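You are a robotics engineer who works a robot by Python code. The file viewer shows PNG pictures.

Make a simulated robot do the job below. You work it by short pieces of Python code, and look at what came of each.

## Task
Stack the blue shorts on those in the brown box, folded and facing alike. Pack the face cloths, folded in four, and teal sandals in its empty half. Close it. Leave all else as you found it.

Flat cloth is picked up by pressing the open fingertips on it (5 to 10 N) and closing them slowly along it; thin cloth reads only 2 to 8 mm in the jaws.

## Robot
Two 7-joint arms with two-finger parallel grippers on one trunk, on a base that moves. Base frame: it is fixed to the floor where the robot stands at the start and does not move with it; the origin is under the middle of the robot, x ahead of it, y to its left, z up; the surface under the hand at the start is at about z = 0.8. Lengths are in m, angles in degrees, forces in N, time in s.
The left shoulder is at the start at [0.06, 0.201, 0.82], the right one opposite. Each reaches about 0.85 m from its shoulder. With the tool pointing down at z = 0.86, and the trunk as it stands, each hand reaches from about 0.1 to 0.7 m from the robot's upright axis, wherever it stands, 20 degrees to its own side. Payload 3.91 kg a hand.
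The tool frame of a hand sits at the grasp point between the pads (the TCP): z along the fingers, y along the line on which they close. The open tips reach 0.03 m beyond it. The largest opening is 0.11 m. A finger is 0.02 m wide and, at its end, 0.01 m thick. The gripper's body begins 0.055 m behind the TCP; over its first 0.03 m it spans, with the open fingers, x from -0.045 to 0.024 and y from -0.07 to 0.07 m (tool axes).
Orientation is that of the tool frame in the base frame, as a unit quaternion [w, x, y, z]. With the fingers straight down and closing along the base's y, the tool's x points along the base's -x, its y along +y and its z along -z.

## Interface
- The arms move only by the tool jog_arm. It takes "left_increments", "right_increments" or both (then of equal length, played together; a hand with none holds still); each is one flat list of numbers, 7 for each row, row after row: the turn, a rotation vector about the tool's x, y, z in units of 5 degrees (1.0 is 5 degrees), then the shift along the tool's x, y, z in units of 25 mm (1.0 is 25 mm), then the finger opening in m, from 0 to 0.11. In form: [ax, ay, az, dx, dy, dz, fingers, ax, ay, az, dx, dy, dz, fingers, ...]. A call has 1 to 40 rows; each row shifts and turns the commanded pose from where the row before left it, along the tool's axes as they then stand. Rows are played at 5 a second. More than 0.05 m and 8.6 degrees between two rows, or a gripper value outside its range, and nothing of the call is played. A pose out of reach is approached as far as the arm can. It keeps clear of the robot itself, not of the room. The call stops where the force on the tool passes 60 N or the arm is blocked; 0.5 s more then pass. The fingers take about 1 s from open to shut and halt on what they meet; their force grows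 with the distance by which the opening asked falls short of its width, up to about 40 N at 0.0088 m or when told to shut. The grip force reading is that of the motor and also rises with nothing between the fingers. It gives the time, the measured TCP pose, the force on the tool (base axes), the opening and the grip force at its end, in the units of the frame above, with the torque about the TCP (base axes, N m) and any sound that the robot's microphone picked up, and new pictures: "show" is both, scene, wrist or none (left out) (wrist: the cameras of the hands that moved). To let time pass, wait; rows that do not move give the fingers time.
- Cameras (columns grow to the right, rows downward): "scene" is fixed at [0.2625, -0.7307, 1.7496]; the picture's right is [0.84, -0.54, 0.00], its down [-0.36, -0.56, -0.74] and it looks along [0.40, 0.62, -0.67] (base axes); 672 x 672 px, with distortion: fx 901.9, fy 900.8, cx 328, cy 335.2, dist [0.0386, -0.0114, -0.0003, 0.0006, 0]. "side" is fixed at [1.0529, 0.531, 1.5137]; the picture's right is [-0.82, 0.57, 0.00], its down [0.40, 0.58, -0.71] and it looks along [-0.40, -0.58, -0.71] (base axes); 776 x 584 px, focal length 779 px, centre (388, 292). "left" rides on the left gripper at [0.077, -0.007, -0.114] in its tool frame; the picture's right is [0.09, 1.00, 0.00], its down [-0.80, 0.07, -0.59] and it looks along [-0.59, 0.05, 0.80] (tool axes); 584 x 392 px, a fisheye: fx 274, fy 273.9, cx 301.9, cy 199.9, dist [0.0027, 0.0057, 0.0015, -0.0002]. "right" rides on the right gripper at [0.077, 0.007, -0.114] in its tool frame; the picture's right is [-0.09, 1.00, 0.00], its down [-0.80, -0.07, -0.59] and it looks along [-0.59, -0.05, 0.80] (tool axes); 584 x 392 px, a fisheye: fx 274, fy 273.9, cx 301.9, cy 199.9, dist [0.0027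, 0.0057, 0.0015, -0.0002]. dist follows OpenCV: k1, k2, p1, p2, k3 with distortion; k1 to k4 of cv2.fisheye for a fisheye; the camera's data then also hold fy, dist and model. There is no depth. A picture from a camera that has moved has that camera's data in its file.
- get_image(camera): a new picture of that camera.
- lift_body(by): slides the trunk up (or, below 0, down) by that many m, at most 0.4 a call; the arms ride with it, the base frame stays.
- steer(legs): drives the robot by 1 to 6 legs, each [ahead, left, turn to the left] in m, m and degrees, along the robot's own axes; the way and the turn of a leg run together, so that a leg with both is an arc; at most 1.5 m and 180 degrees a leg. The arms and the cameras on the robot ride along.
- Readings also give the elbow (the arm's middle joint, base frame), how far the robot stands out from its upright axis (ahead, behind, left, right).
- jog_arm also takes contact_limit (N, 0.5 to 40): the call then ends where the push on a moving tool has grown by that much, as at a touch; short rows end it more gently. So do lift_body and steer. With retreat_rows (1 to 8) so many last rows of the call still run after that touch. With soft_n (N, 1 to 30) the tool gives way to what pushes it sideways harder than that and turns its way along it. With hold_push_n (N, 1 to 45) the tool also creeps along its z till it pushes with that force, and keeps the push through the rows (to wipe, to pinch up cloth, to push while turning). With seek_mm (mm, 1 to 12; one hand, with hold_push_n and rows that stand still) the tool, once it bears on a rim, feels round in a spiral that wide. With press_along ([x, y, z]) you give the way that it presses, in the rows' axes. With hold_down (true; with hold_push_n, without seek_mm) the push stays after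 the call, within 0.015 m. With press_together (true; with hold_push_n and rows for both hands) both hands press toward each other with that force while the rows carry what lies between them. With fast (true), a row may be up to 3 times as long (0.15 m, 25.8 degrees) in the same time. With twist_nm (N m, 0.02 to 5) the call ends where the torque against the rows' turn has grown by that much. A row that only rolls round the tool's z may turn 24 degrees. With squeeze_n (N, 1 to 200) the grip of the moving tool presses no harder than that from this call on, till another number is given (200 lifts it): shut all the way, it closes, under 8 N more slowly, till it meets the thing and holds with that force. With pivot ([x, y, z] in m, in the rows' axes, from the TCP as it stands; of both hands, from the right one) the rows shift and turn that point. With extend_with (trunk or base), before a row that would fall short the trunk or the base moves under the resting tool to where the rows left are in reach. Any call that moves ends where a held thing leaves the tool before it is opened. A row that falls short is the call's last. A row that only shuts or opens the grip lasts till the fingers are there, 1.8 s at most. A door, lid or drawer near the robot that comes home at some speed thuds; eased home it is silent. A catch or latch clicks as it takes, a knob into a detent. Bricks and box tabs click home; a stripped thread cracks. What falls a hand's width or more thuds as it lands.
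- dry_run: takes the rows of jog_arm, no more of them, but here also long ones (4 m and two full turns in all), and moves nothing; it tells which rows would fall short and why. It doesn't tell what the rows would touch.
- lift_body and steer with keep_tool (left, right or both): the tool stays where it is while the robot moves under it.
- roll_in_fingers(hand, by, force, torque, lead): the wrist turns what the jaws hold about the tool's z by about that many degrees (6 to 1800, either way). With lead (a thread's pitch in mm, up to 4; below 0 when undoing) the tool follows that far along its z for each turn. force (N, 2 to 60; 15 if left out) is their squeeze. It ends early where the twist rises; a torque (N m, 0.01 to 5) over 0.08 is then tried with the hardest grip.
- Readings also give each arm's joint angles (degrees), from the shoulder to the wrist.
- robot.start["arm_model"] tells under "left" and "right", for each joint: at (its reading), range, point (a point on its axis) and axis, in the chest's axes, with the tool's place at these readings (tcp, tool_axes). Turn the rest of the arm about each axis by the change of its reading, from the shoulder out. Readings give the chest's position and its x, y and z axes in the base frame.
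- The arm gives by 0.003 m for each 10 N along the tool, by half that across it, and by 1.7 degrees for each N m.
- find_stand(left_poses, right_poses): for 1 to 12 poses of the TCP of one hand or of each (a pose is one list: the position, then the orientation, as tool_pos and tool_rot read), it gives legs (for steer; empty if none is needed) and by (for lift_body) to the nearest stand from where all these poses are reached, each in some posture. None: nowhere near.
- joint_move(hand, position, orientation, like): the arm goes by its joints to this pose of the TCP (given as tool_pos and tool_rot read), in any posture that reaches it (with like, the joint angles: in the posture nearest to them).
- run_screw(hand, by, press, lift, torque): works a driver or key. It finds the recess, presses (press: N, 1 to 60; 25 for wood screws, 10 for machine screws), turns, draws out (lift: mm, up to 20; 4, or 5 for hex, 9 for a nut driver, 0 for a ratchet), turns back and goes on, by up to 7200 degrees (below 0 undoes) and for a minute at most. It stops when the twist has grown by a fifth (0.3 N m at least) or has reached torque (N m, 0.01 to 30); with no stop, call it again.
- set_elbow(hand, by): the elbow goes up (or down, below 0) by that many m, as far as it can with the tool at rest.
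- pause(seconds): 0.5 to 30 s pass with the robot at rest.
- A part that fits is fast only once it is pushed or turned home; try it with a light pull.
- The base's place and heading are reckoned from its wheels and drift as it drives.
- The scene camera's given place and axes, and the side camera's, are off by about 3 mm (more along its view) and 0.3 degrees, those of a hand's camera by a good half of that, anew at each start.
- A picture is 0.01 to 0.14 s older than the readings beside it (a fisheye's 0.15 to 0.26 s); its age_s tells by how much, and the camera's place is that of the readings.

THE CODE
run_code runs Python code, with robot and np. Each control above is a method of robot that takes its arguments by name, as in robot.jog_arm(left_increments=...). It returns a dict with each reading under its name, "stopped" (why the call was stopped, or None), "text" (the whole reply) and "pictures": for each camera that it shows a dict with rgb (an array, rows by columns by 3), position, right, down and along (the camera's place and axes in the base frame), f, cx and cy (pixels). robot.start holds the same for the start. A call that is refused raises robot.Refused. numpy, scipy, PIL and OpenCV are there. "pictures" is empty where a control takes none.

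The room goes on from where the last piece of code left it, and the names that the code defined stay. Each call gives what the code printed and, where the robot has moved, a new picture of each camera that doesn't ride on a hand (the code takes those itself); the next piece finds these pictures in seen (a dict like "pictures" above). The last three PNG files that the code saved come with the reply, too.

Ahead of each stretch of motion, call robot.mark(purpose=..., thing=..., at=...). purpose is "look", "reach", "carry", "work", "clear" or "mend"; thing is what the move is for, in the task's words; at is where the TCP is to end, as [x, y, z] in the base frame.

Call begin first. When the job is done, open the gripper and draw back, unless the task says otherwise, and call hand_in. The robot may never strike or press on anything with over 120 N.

Request:
begin()

```text
The code runs in /workdir/runs/start0.
time: 0.0
left_tool_pos: [0.4755, 0.2142, 1.0513]
left_tool_rot: [0.0, -0.001, 1.0, -0.001]
left_ft_force: [0.0, 0.0, 0.0]
left_moment: [0.0, 0.0, 0.0]
left_finger_gap: 0.1099
left_finger_force: 0.0
left_joint angles: [-21.2, 25.2, -5.5, 44.3, -18.7, 115.0, 8.9]
left_elbow: [0.194, 0.257, 1.125]
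right_tool_pos: [0.4023, -0.1908, 0.989]
right_tool_rot: [0.0, 0.0, 1.0, 0.0]
right_ft_force: [0.0, 0.0, 0.0]
right_moment: [0.0, 0.0, 0.0]
right_finger_gap: 0.1099
right_finger_force: 0.1
right_joint angles: [-15.7, 9.6, 7.8, 77.7, -20.0, 100.4, 21.1]
right_elbow: [0.114, -0.301, 1.138]
trunk travel left (down, up): [-0.264, 0.326]
robot x, y, heading: [-0.0028, -0.0021, 0.4]
stands out: [0.52, 0.29, 0.32, 0.38]
chest position: [0.0014, -0.0001, 0.8196]
chest axes: [[1.0, 0.0, -0.0017], [0.0, 1.0, 0.0001], [0.0017, -0.0001, 1.0]]
at 0 s; pictures: scene, side
```

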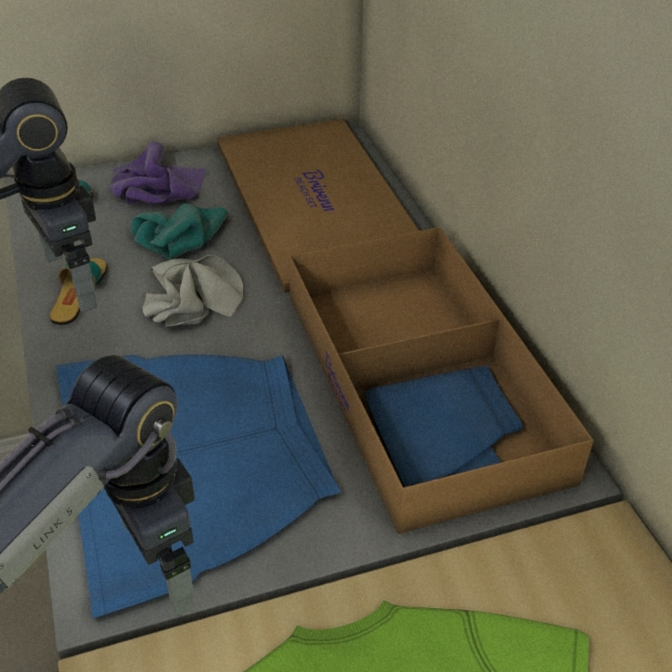

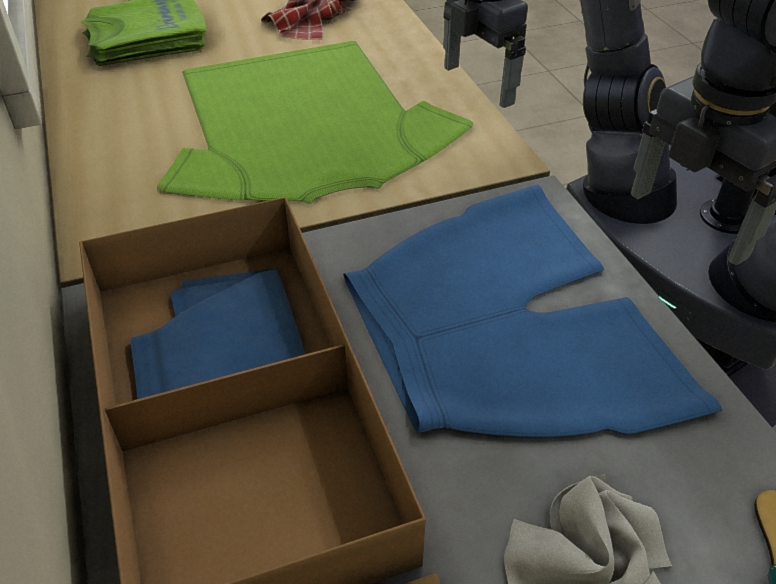

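```python
import numpy as np, cv2, json
from PIL import Image
print(robot.start.keys())
print({k:v for k,v in robot.start.items() if k not in ('pictures','text')})
for c in ['left','right','scene','side']:
    r=robot.get_image(camera=c)
    p=r['pictures'][c]
    print(c,{k:v for k,v in p.items() if k!='rgb'})
    Image.fromarray(p['rgb']).resize((p['rgb'].shape[1]*2,p['rgb'].shape[0]*2),Image.LANCZOS).save(f'{c}0.png')
```

```text
dict_keys(['stopped', 'text', 'time', 'left_tool_pos', 'left_tool_rot', 'left_ft_force', 'left_moment', 'left_finger_gap', 'left_finger_force', 'left_joint angles', 'left_elbow', 'right_tool_pos', 'right_tool_rot', 'right_ft_force', 'right_moment', 'right_finger_gap', 'right_finger_force', 'right_joint angles', 'right_elbow', 'trunk travel left (down, up)', 'robot x, y, heading', 'stands out', 'chest position', 'chest axes', 'pictures', 'arm_model'])
{'stopped': None, 'time': 0.0, 'left_tool_pos': [0.4755, 0.2142, 1.0513], 'left_tool_rot': [0.0, -0.001, 1.0, -0.001], 'left_ft_force': [0.0, 0.0, 0.0], 'left_moment': [0.0, 0.0, 0.0], 'left_finger_gap': 0.1099, 'left_finger_force': 0.0, 'left_joint angles': [-21.2, 25.2, -5.5, 44.3, -18.7, 115.0, 8.9], 'left_elbow': [0.194, 0.257, 1.125], 'right_tool_pos': [0.4023, -0.1908, 0.989], 'right_tool_rot': [0.0, 0.0, 1.0, 0.0], 'right_ft_force': [0.0, 0.0, 0.0], 'right_moment': [0.0, 0.0, 0.0], 'right_finger_gap': 0.1099, 'right_finger_force': 0.1, 'right_joint angles': [-15.7, 9.6, 7.8, 77.7, -20.0, 100.4, 21.1], 'right_elbow': [0.114, -0.301, 1.138], 'trunk travel left (down, up)': [-0.264, 0.326], 'robot x, y, heading': [-0.0028, -0.0021, 0.4], 'stands out': [0.52, 0.29, 0.32, 0.38], 'chest position': [0.0014, -0.0001, 0.8196], 'chest axes': [[1.0, 0.0, -0.0017], [0.0, 1.0, 0.0001], [0.0017, -0.0001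, 1.0]], 'arm_model': {'left': {'at': [-21.18, 25.21, -5.51, 44.28, -18.68, 115.02, 8.87], 'range': [[-129.0, 129.0], [-84.0, 118.0], [-147.0, 147.0], [2.0, 152.0], [-164.0, 164.0], [-115.0, 115.0], [-172.0, 172.0]], 'point': [[0.0589, 0.1463, -0.1509], [0.0586, 0.2015, 0.0003], [0.0988, 0.2183, 0.0919], [0.1924, 0.2575, 0.3056], [0.2817, 0.2437, 0.3482], [0.4714, 0.2145, 0.4386], [0.4716, 0.2145, 0.3686]], 'axis': [[-0.0016, 0.343, 0.9394], [0.3618, 0.8759, -0.3192], [-0.3957, -0.1657, -0.9033], [0.2791, 0.9154, -0.2902], [-0.8942, 0.1376, -0.4261], [0.1523, 0.9883, -0.0005], [-0.0033, 0.001, 1.0]], 'slides': [False, False, False, False, False, False, False], 'tcp': [0.4721, 0.2143, 0.2336], 'tool_axes': [[-1.0, -0.002, -0.0033], [-0.002, 1.0, -0.001], [0.0033, -0.001, -1.0]]}, 'right': {'at': [-15.72, 9.59, 7.76, 77.66, -19.98, 100.4, 21.14], 'range': [[-129.0, 129.0], [-84.0, 118.0], [-147.0, 147.0], [2.0, 152.0], [-164.0, 164.0], [-115.0, 115.0], [-172.0, 172.0]], 'point': [[0.0589, -0.1462, -0.1509], [0.0586, -0.2014, 0.0003], [0.0747, -0.2313, 0.0959], [0.1123, -0.3013, 0.3187], [0.2039, -0.2659, 0.3371], [0.3984, -0.1907, 0.376], [0.3986, -0.1907, 0.306]], 'axis': [[0.0016, 0.3428, -0.9394], [-0.2715, 0.9042, 0.3296], [0.1588, -0.2957, 0.942], [-0.3973, 0.8543, 0.3351], [0.9169, 0.3544, 0.1836], [-0.3603, 0.9328, -0.0009], [0.0032, 0.0003, -1.0]], 'slides': [False, False, False, False, False, False, False], 'tcp': [0.399, -0.1907, 0.171], 'tool_axes': [[-1.0, 0.0003, -0.0032], [0.0003, 1.0, 0.0003], [0.0032, 0.0003, -1.0]]}}}
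left {'position': array([0.3981, 0.2068, 1.1653]), 'right': array([-9.050e-02,  9.959e-01, -5.000e-04]), 'down': array([0.801 , 0.0731, 0.5943]), 'along': array([ 0.5919,  0.0534, -0.8043]), 'f': 274.0, 'cx': 301.9, 'cy': 199.9, 'fy': 273.9, 'dist': array([ 0.0027,  0.0057,  0.0015, -0.0002]), 'model': 'fisheye', 'age_s': 0.222}
right {'position': array([ 0.3258, -0.184 ,  1.1028]), 'right': array([8.780e-02, 9.961e-01, 7.000e-04]), 'down': array([ 0.8012, -0.071 ,  0.5944]), 'along': array([ 0.5921, -0.0515, -0.8042]), 'f': 274.0, 'cx': 301.9, 'cy': 199.9, 'fy': 273.9, 'dist': array([ 0.0027,  0.0057,  0.0015, -0.0002]), 'model': 'fisheye', 'age_s': 0.227}
scene {'position': array([ 0.2625, -0.7307,  1.7496]), 'right': array([ 0.8396, -0.5433,  0.    ]), 'down': array([-0.3628, -0.5606, -0.7444]), 'along': array([ 0.4044,  0.6249, -0.6678]), 'f': 901.9, 'cx': 328.0, 'cy': 335.2, 'fy': 900.8, 'dist': array([ 0.0386, -0.0114, -0.0003,  0.0006,  0.    ]), 'model': 'radial', 'age_s': 0.03}
side {'position': array([1.0529, 0.531 , 1.5137]), 'right': array([-0.8232,  0.5678,  0.    ]), 'down': array([ 0.4005,  0.5807, -0.7088]), 'along': array([-0.4024, -0.5835, -0.7054]), 'f': 779.4, 'cx': 388.0, 'cy': 292.0, 'age_s': 0.039}
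at 0 s; pictures: right0.png, scene0.png, side0.png
```

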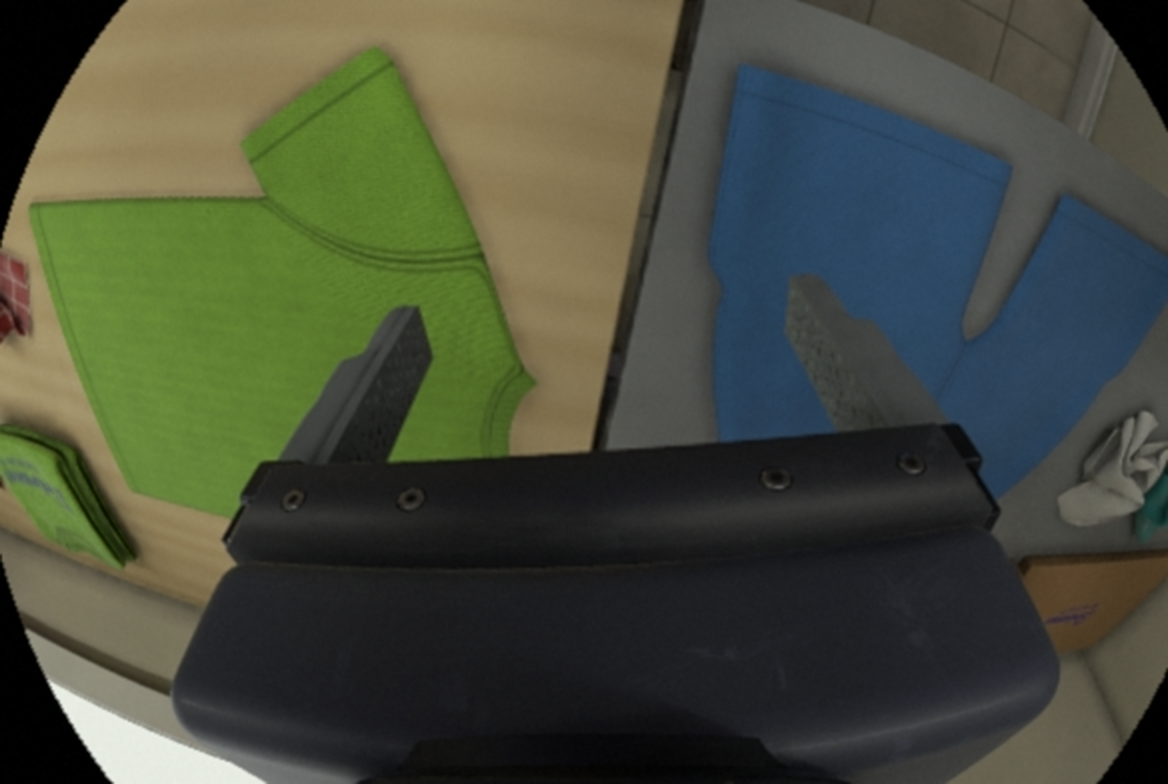

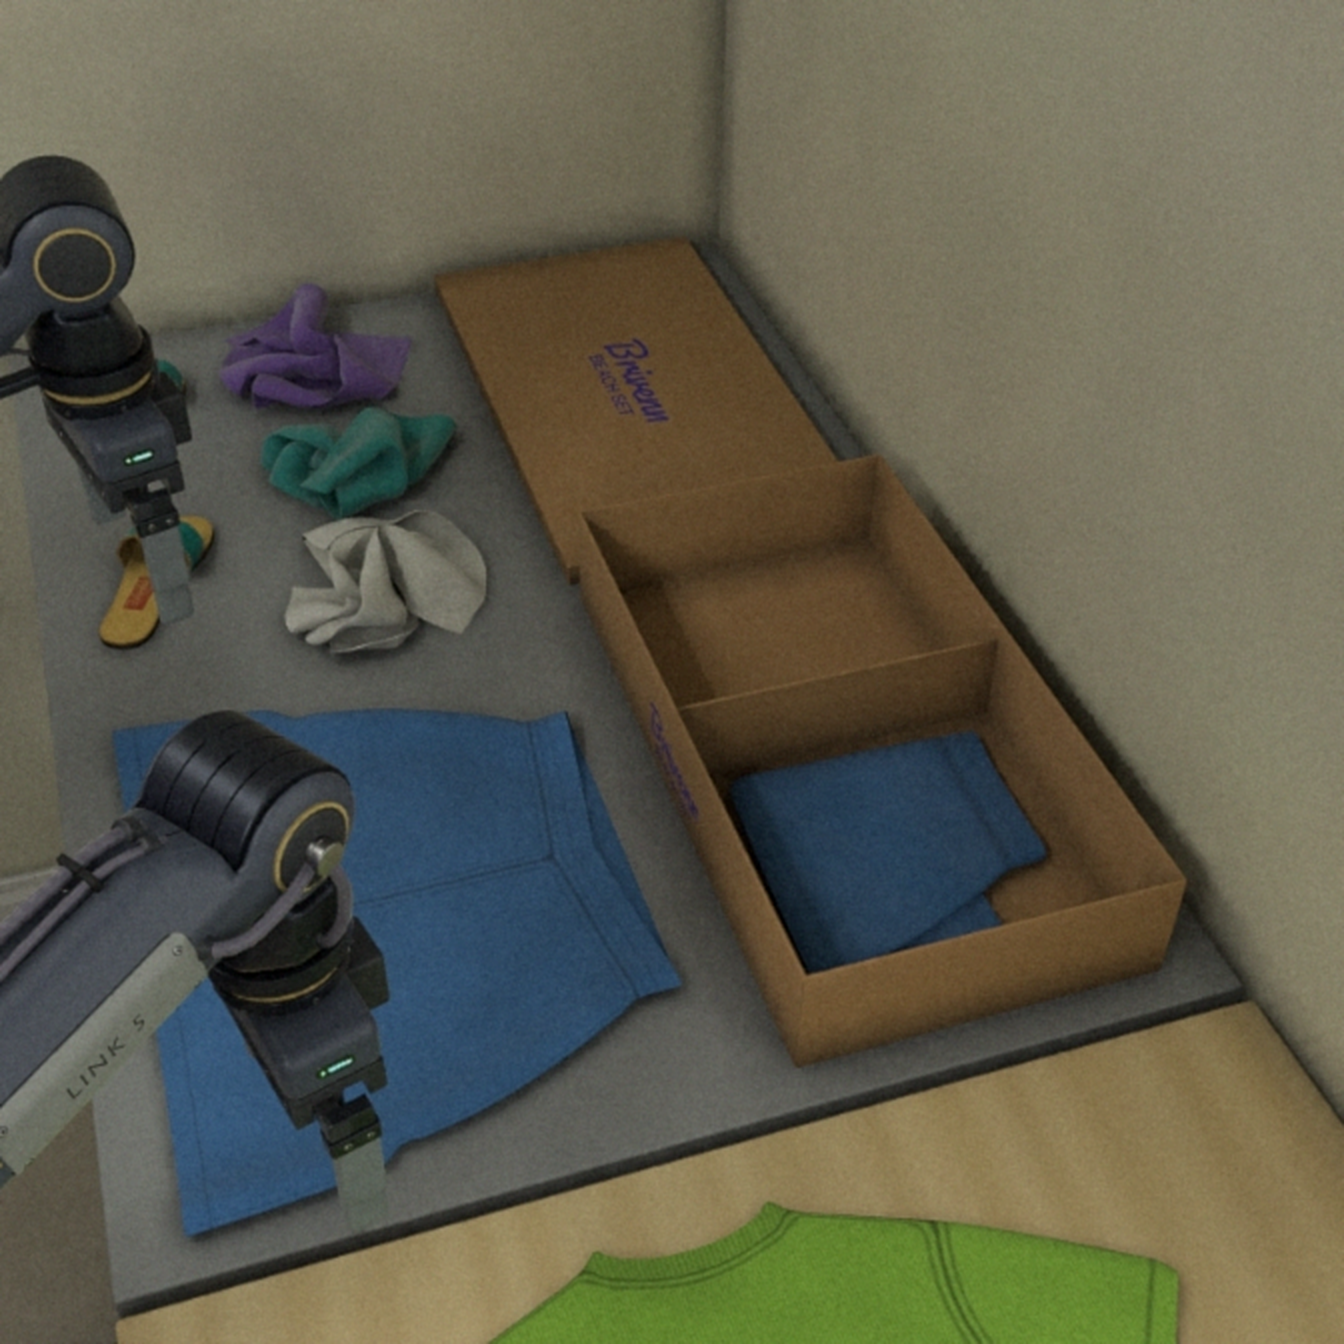

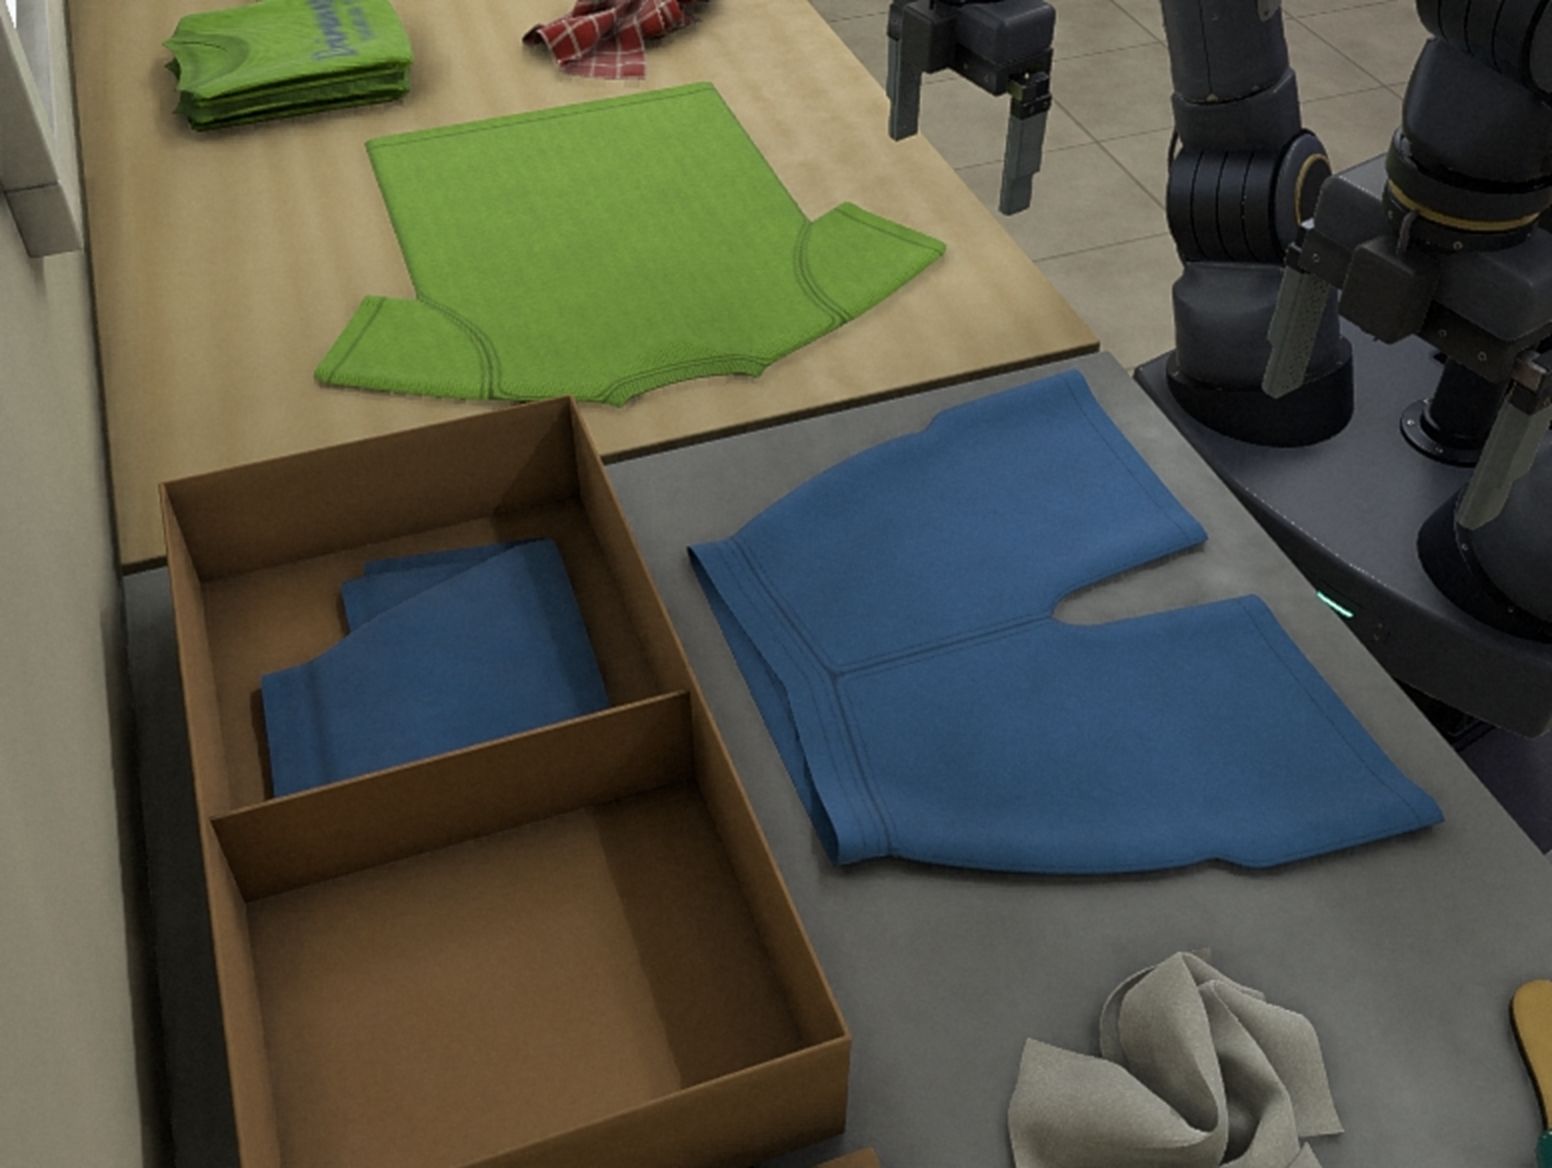

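View /workdir/runs/start0/left0.png

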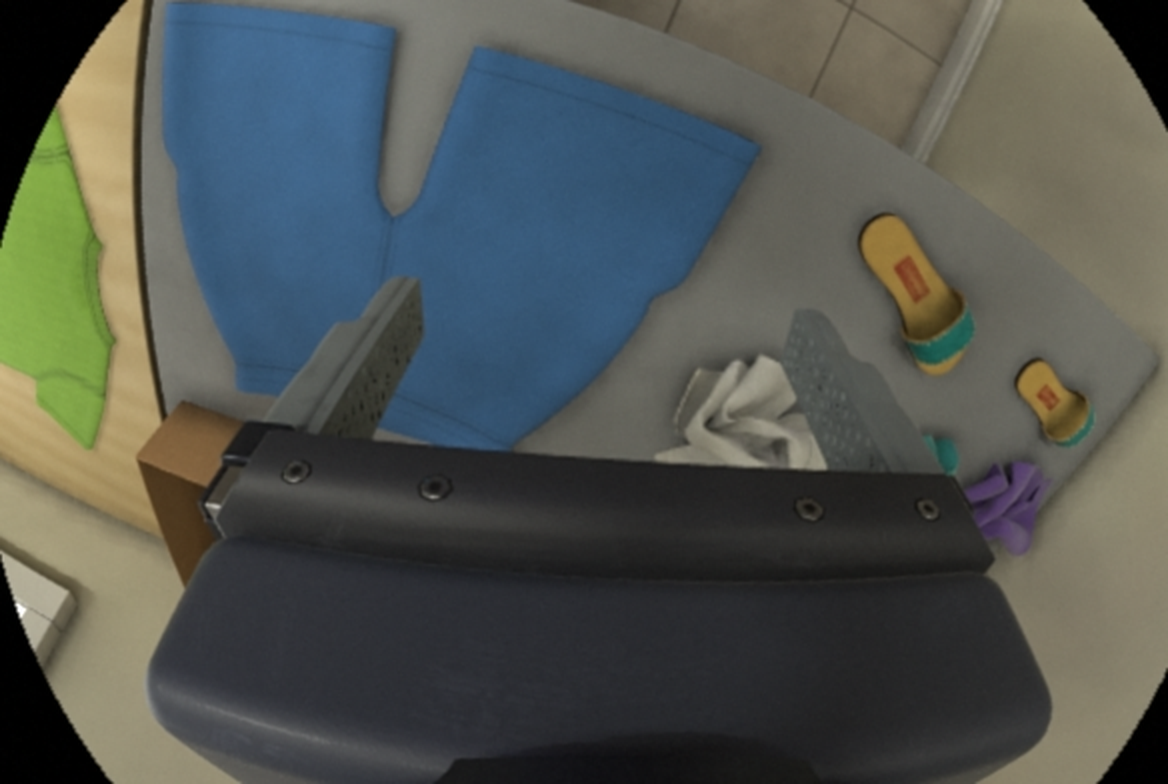

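```python
from scipy.spatial.transform import Rotation as Rot, Slerp
from PIL import ImageDraw
def grab(c,n=1):
    ps=[robot.get_image(camera=c)['pictures'][c] for _ in range(n)]
    p=dict(ps[-1]); p['rgb']=np.mean([q['rgb'].astype(float) for q in ps],0).astype(np.uint8)
    return p
def Kof(p): return np.array([[p['f'],0,p['cx']],[0,p.get('fy',p['f']),p['cy']],[0,0,1.]])
def Rof(p): return np.array([p['right'],p['down'],p['along']],float)
def ray(p,uv):
    uv=np.array(uv,float).reshape(-1,1,2); m=p.get('model')
    if m=='fisheye': n=cv2.fisheye.undistortPoints(uv,Kof(p),np.array(p['dist'],float))
    elif m=='radial': n=cv2.undistortPoints(uv,Kof(p),np.array(p['dist'],float))
    else: n=cv2.undistortPoints(uv,Kof(p),None)
    n=n.reshape(-1,2); d=np.c_[n,np.ones(len(n))]@Rof(p)
    return d/np.linalg.norm(d,axis=1,keepdims=True)
def onz(p,uv,z):
    d=ray(p,uv); o=np.array(p['position']); t=(z-o[2])/d[:,2]
    r=o+d*t[:,None]
    return r[0] if len(r)==1 else r
def proj(p,X):
    X=np.array(X,float).reshape(-1,3); c=(X-np.array(p['position']))@Rof(p).T
    m=p.get('model'); K=Kof(p)
    if m=='fisheye':
        r=np.hypot(c[:,0],c[:,1]); th=np.arctan2(r,c[:,2]); k=p['dist']
        td=th*(1+k[0]*th**2+k[1]*th**4+k[2]*th**6+k[3]*th**8)
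        x=c[:,0]/np.maximum(r,1e-9)*td; y=c[:,1]/np.maximum(r,1e-9)*td
    else:
        z=np.where(c[:,2]>1e-3,c[:,2],1e-3); x=c[:,0]/z; y=c[:,1]/z
        if m=='radial':
            k1,k2,p1,p2,k3=p['dist']; r2=np.minimum(x*x+y*y,1.5); f=1+k1*r2+k2*r2**2+k3*r2**3
            x,y=x*f+2*p1*x*y+p2*(r2+2*x*x), y*f+p1*(r2+2*y*y)+2*p2*x*y
    return np.c_[K[0,0]*x+K[0,2],K[1,1]*y+K[1,2]]
def tri(*obs):
    A=np.zeros((3,3)); b=np.zeros(3); L=[]
    for p,uv in obs:
        d=ray(p,uv)[0]; o=np.array(p['position']); M=np.eye(3)-np.outer(d,d); A+=M; b+=M@o; L.append((M,o))
    X=np.linalg.solve(A,b)
    return X.round(4),[round(float(np.linalg.norm(M@(X-o))),4) for M,o in L]
def ortho(p,z,xr,yr,res=0.001,grid=0.05,gain=1.0,name=None,pts=None):
    # up = +x, left = +y
    xs=np.arange(xr[1],xr[0],-res); ys=np.arange(yr[1],yr[0],-res)
    X,Y=np.meshgrid(xs,ys,indexing='ij')
    uv=proj(p,np.c_[X.ravel(),Y.ravel(),np.full(X.size,z)]).reshape(*X.shape,2).astype(np.float32)
    im=cv2.remap(p['rgb'],uv[...,0],uv[...,1],cv2.INTER_CUBIC)
    im=np.clip(im.astype(float)*gain,0,255).astype(np.uint8)
    if grid:
        ov=im.copy()
        for x in np.arange(np.ceil(xr[0]/grid)*grid,xr[1],grid):
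            r=int(round((xr[1]-x)/res)); cv2.line(ov,(0,r),(im.shape[1],r),(255,255,255),1)
        for y in np.arange(np.ceil(yr[0]/grid)*grid,yr[1],grid):
            c=int(round((yr[1]-y)/res)); cv2.line(ov,(c,0),(c,im.shape[0]),(255,255,255),1)
        im=cv2.addWeighted(im,0.8,ov,0.2,0)
        for x in np.arange(np.ceil(xr[0]/grid)*grid,xr[1],grid):
            r=int(round((xr[1]-x)/res)); cv2.putText(im,f'{x:.2f}',(2,r-2),0,0.4,(255,255,0),1)
        for y in np.arange(np.ceil(yr[0]/grid)*grid,yr[1],grid):
            c=int(round((yr[1]-y)/res)); cv2.putText(im,f'{y:.2f}',(c+2,12),0,0.4,(255,255,0),1)
    if pts is not None:
        for q in pts: cv2.circle(im,(int(round((yr[1]-q[1])/res)),int(round((xr[1]-q[0])/res))),3,(255,0,0),-1)
    if name: Image.fromarray(im).save(name)
    return im
def crop(p,box,s=4,name=None,gain=1.0,step=20):
    x0,y0,x1,y1=box
    im=cv2.resize(p['rgb'][y0:y1,x0:x1],None,fx=s,fy=s,interpolation=cv2.INTER_CUBIC)
    im=np.clip(im.astype(float)*gain,0,255).astype(np.uint8)
    if step:
        for u in range((x0//step+1)*step,x1,step):
            c=int((u-x0+0.5)*s); cv2.line(im,(c,0),(c,8),(255,255,0),1); cv2.putText(im,str(u),(c-12,20),0,0.4,(255,255,0),1)
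        for v in range((y0//step+1)*step,y1,step):
            r=int((v-y0+0.5)*s); cv2.line(im,(0,r),(8,r),(255,255,0),1); cv2.putText(im,str(v),(10,r+4),0,0.4,(255,255,0),1)
    if name: Image.fromarray(im).save(name)
    return im
P0={c:grab(c,6) for c in ['left','right','scene','side']}
S,D,L,R_=P0['scene'],P0['side'],P0['left'],P0['right']
h=lambda u,v:(u/2-0.25,v/2-0.25)
print('hemR out',tri((S,h(189,1234)),(D,h(1079,371)),(L,h(169,3)),(R_,h(742,66))))
print('hemL out',tri((S,h(113,730)),(D,h(1443,820)),(L,h(760,148))))
print('hemR in',tri((D,h(1207,541)),(L,h(396,28)),(R_,h(1012,165))))
print('hemL in',tri((D,h(1255,596)),(L,h(476,46)),(R_,h(1063,197))))
print('crotch',tri((D,h(1052,613)),(L,h(394,217)),(R_,h(969,342))))
print('waistR',tri((S,h(680,987)),(D,h(688,548))))
print('waistL',tri((S,h(567,712)),(D,h(840,863))))
print('waistC',tri((S,h(552,860)),(D,h(836,676))))
print('box near right top',tri((S,h(806,976)),(D,h(573,397))))
print('box far right top',tri((S,h(1186,880)),(D,h(160,484))))
print('box near left top',tri((S,h(583,513)),(D,h(849,1037))))
print('div near',tri((S,h(683,710)),(D,h(689,692))))
print('div far',tri((S,h(997,641)),(D,h(213,820))))
print('table corner',tri((S,h(118,1308)),(D,h(1107,352))))
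ortho(S,0.80,(0.2,1.15),(-0.3,1.15),res=0.00125,name='o1.png',gain=1.3)
ortho(D,0.80,(0.2,1.15),(-0.3,0.7),res=0.001,name='o2.png',gain=1.3)
ortho(L,0.80,(0.2,0.8),(-0.3,1.15),res=0.00125,name='o3.png',gain=1.3);
```

```text
hemR out (array([ 0.338 , -0.112 ,  0.8074]), [0.0032, 0.0018, 0.0005, 0.0021])
hemL out (array([0.4506, 0.3124, 0.8102]), [0.0023, 0.0013, 0.003])
hemR in (array([0.3847, 0.0719, 0.8015]), [0.0024, 0.0006, 0.002])
hemL in (array([0.3997, 0.1262, 0.8032]), [0.0009, 0.0015, 0.001])
crotch (array([0.5176, 0.0667, 0.8039]), [0.0028, 0.0014, 0.0016])
waistR (array([ 0.678 , -0.1161,  0.8057]), [0.0004, 0.0004])
waistL (array([0.7468, 0.1452, 0.8119]), [0.0014, 0.0014])
waistC (array([0.6642, 0.0283, 0.8034]), [0.0017, 0.0017])
box near right top (array([ 0.7084, -0.2036,  0.8885]), [0.0018, 0.0018])
box far right top (array([ 0.9562, -0.2719,  0.8879]), [0.0009, 0.0009])
box near left top (array([0.8334, 0.2637, 0.8904]), [0.0029, 0.0029])
div near (array([0.7797, 0.0429, 0.8774]), [0.0048, 0.0048])
div far (array([ 1.0193, -0.021 ,  0.8752]), [0.0015, 0.0015])
table corner (array([ 0.2913, -0.1265,  0.7964]), [0.0001, 0.0001])
at 0 s; pictures: o1.png, o2.png, o3.png
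```

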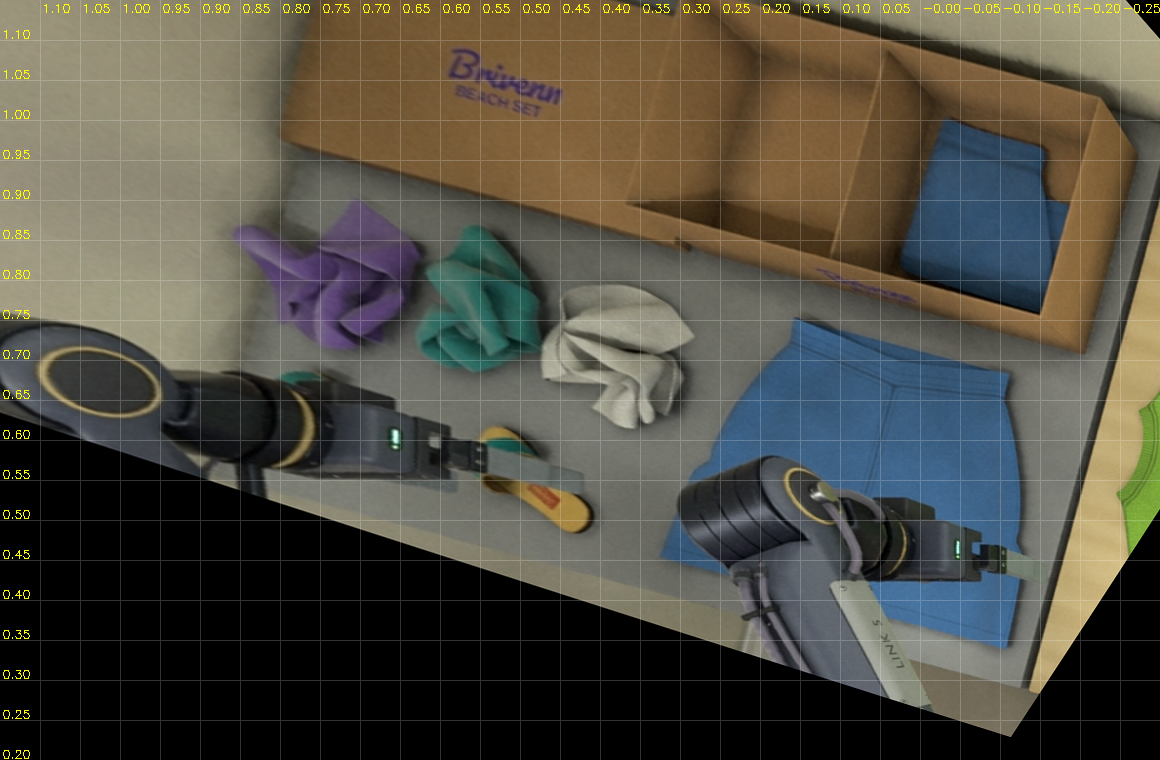

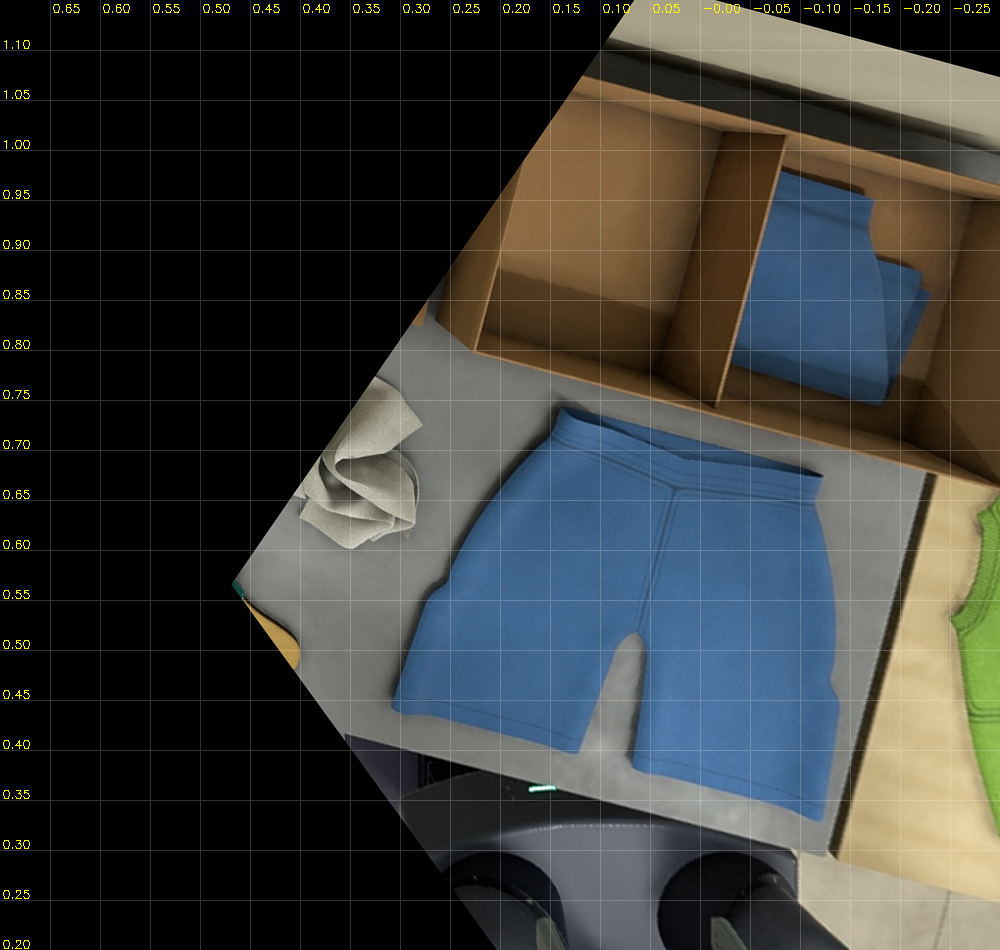

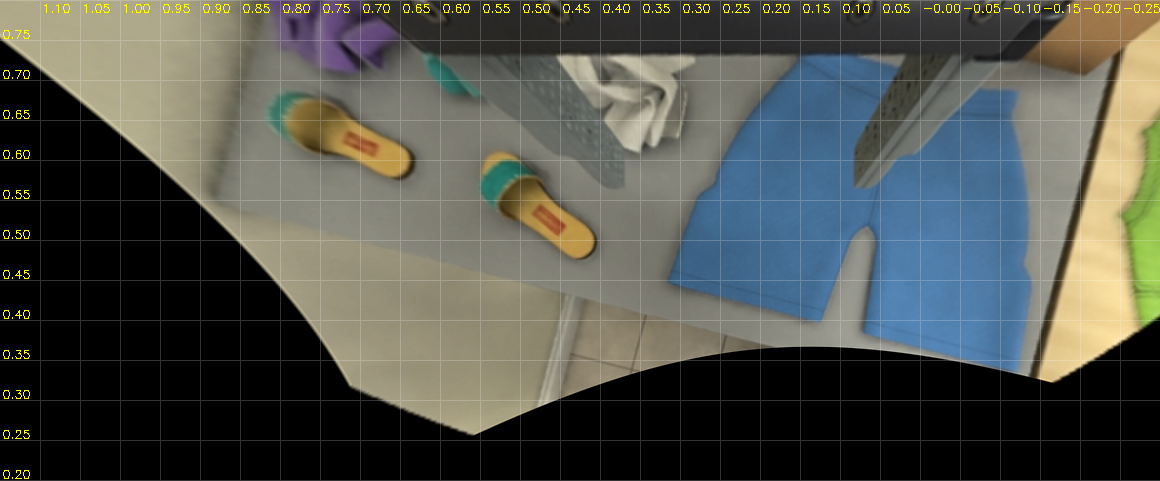

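```python
S=grab('scene',24); D=grab('side',24)
P0['scene']=S;P0['side']=D
crop(S,(340,330,560,510),s=5,name='a.png',gain=2.0)
crop(D,(100,240,340,420),s=5,name='b.png',gain=2.0)
crop(S,(90,120,270,340),s=5,name='c.png',gain=1.6);
```

```text
at 0 s; pictures: a.png, b.png, c.png
```

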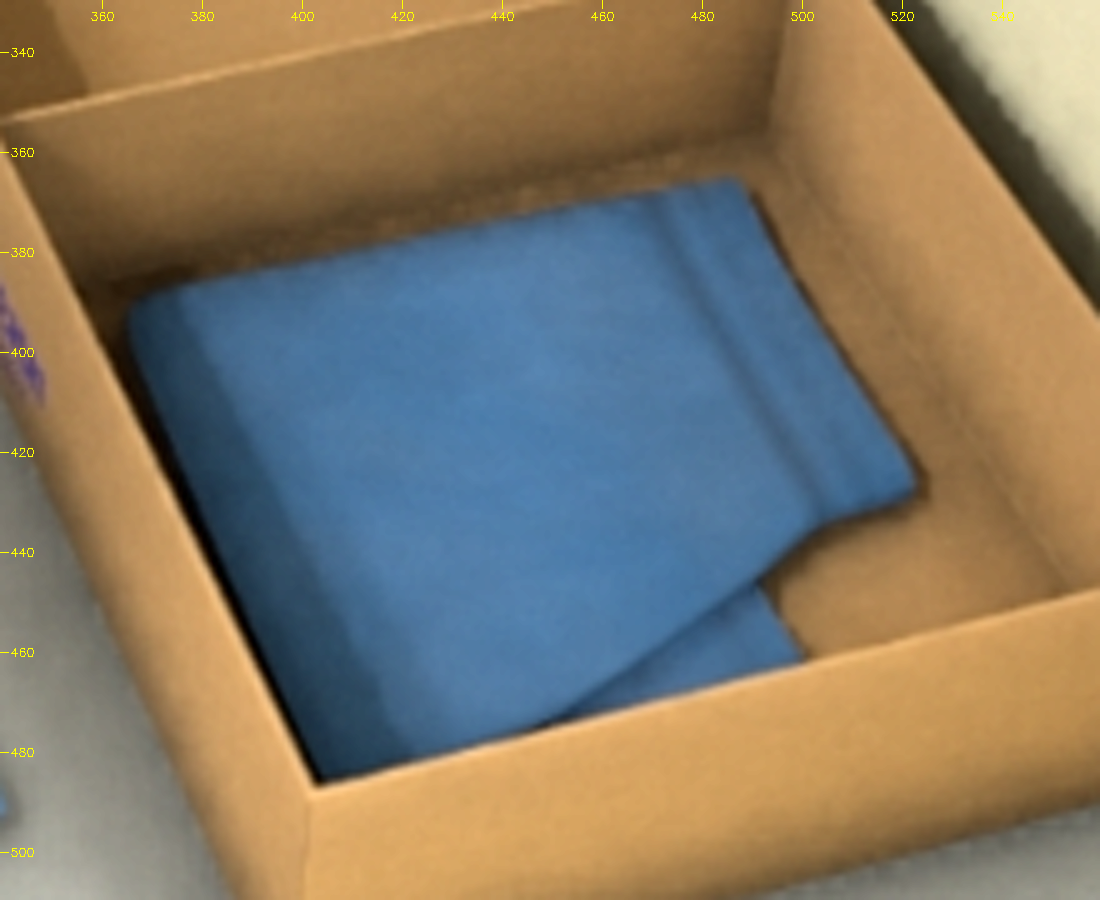

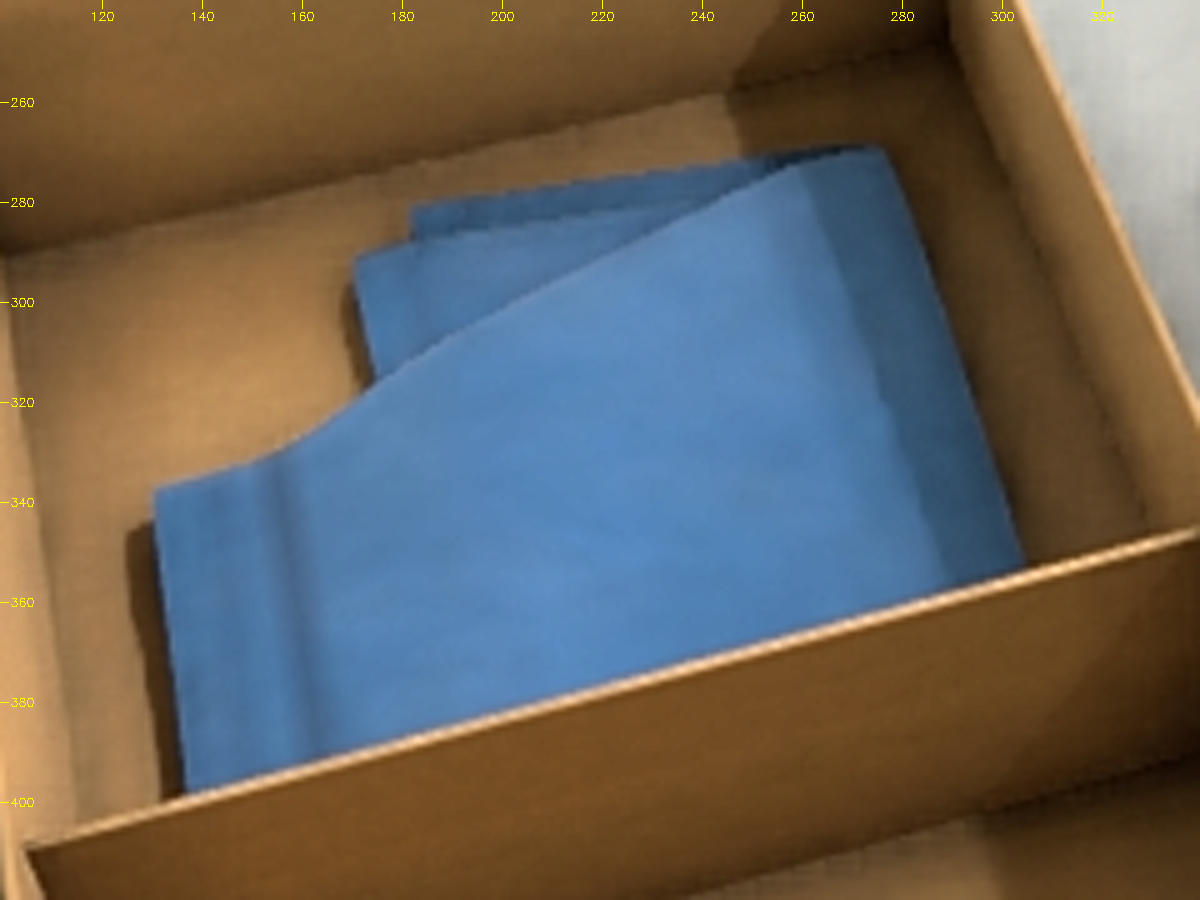

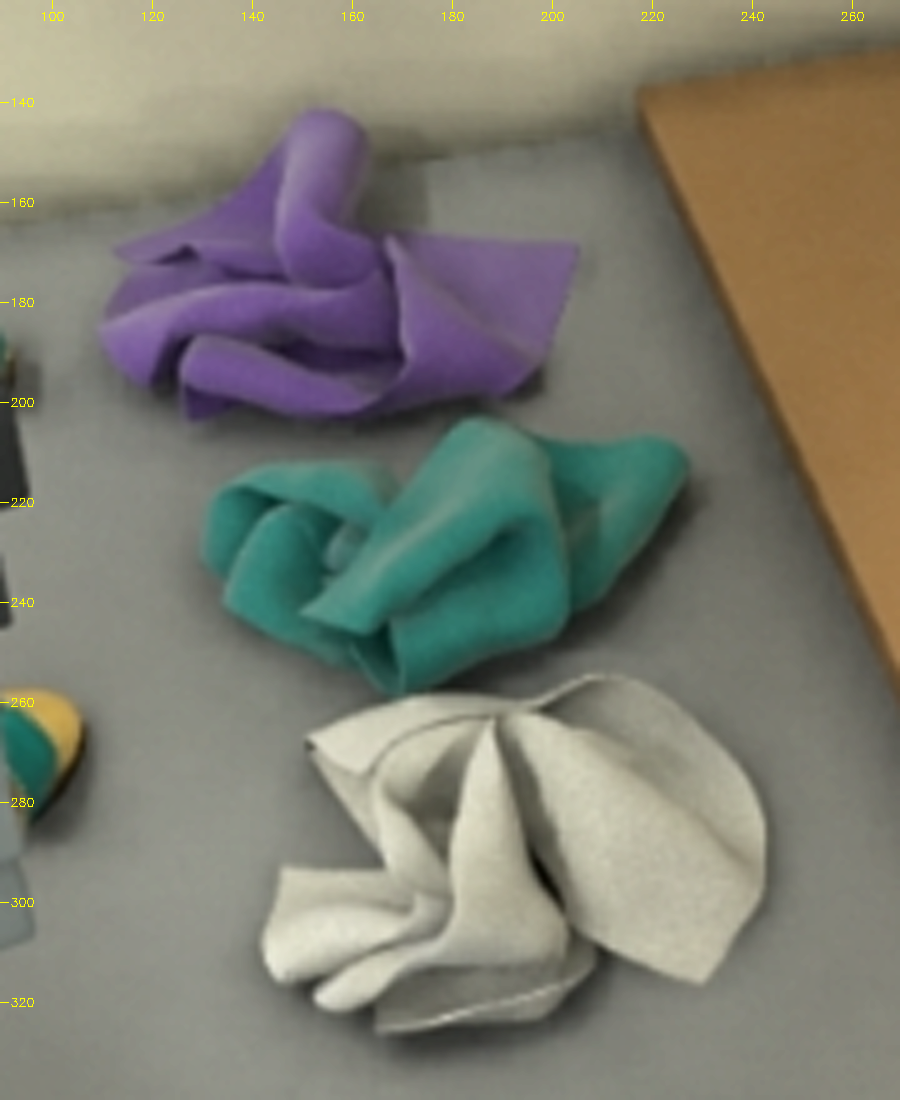

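```python
TH=np.radians(-14.6)
U=np.array([np.cos(TH),np.sin(TH),0]); V=np.array([-np.sin(TH),np.cos(TH),0]); Z=np.array([0,0,1.])
RT=np.c_[U,V,Z]
def B(p): return np.array(p,float)@RT.T      # table -> base
def T(p): return np.array(p,float)@RT        # base -> table
def orthoT(p,z,ur,vr,res=0.001,grid=0.05,gain=1.0,name=None,pts=None):
    q=dict(p)
    for k in ('position','right','down','along'): q[k]=T(p[k])
    return ortho(q,z,ur,vr,res,grid,gain,name,pts)
def onT(p,uv,z): return T(onz(p,uv,z)).round(4)
def triT(*o):
    X,e=tri(*o); return T(X).round(4),e
np.set_printoptions(suppress=True,precision=4,linewidth=150)
orthoT(S,0.80,(0.25,1.15),(-0.15,1.15),res=0.001,name='o1.png',gain=1.4)
orthoT(D,0.80,(0.1,1.1),(-0.15,0.75),res=0.001,name='o2.png',gain=1.4)
crop(D,(540,0,776,420),s=3,name='a.png',gain=2.2);
print('ref waist corner',triT((S,(522.5,426.5)),(D,(130.5,337.5))))
print('ref hem/top cross',onT(S,(490,446),0.815),onT(D,(174,316),0.815))
print('ref waist centre',onT(S,(487,365),0.82),'ref fold left',onT(S,(365,390),0.815),'fold right',onT(D,(276,269),0.815),'hem',onT(D,(170,291),0.815),onT(D,(182,281),0.805))
for nm,o in dict(nr=((S,h(806,976)),(D,h(573,397))),fr=((S,h(1186,880)),(D,h(160,484))),nl=((S,h(583,513)),(D,h(849,1037))),dn=((S,h(683,710)),(D,h(689,692))),df=((S,h(997,641)),(D,h(213,820)))).items():
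    print(nm,triT(*o))
print('fl',onT(S,h(882,457),0.889))
```

```text
ref waist corner (array([0.9629, 0.0839, 0.8128]), [0.0007, 0.0007])
ref hem/top cross [0.9039 0.0639 0.815 ] [0.9073 0.0687 0.815 ]
ref waist centre [0.9672 0.2054 0.82  ] ref fold left [0.779  0.2178 0.815 ] fold right [0.7683 0.0292 0.815 ] hem [0.9051 0.0229 0.815 ] [ 0.8878 -0.0012  0.805 ]
nr (array([ 0.7368, -0.0185,  0.8885]), [0.0018, 0.0018])
fr (array([ 0.9939, -0.0221,  0.8879]), [0.0009, 0.0009])
nl (array([0.74  , 0.4653, 0.8904]), [0.0029, 0.0029])
dn (array([0.7437, 0.2381, 0.8774]), [0.0048, 0.0048])
df (array([0.9917, 0.2366, 0.8752]), [0.0015, 0.0015])
fl [0.9984 0.4618 0.889 ]
at 0 s; pictures: o1.png, o2.png, a.png
```

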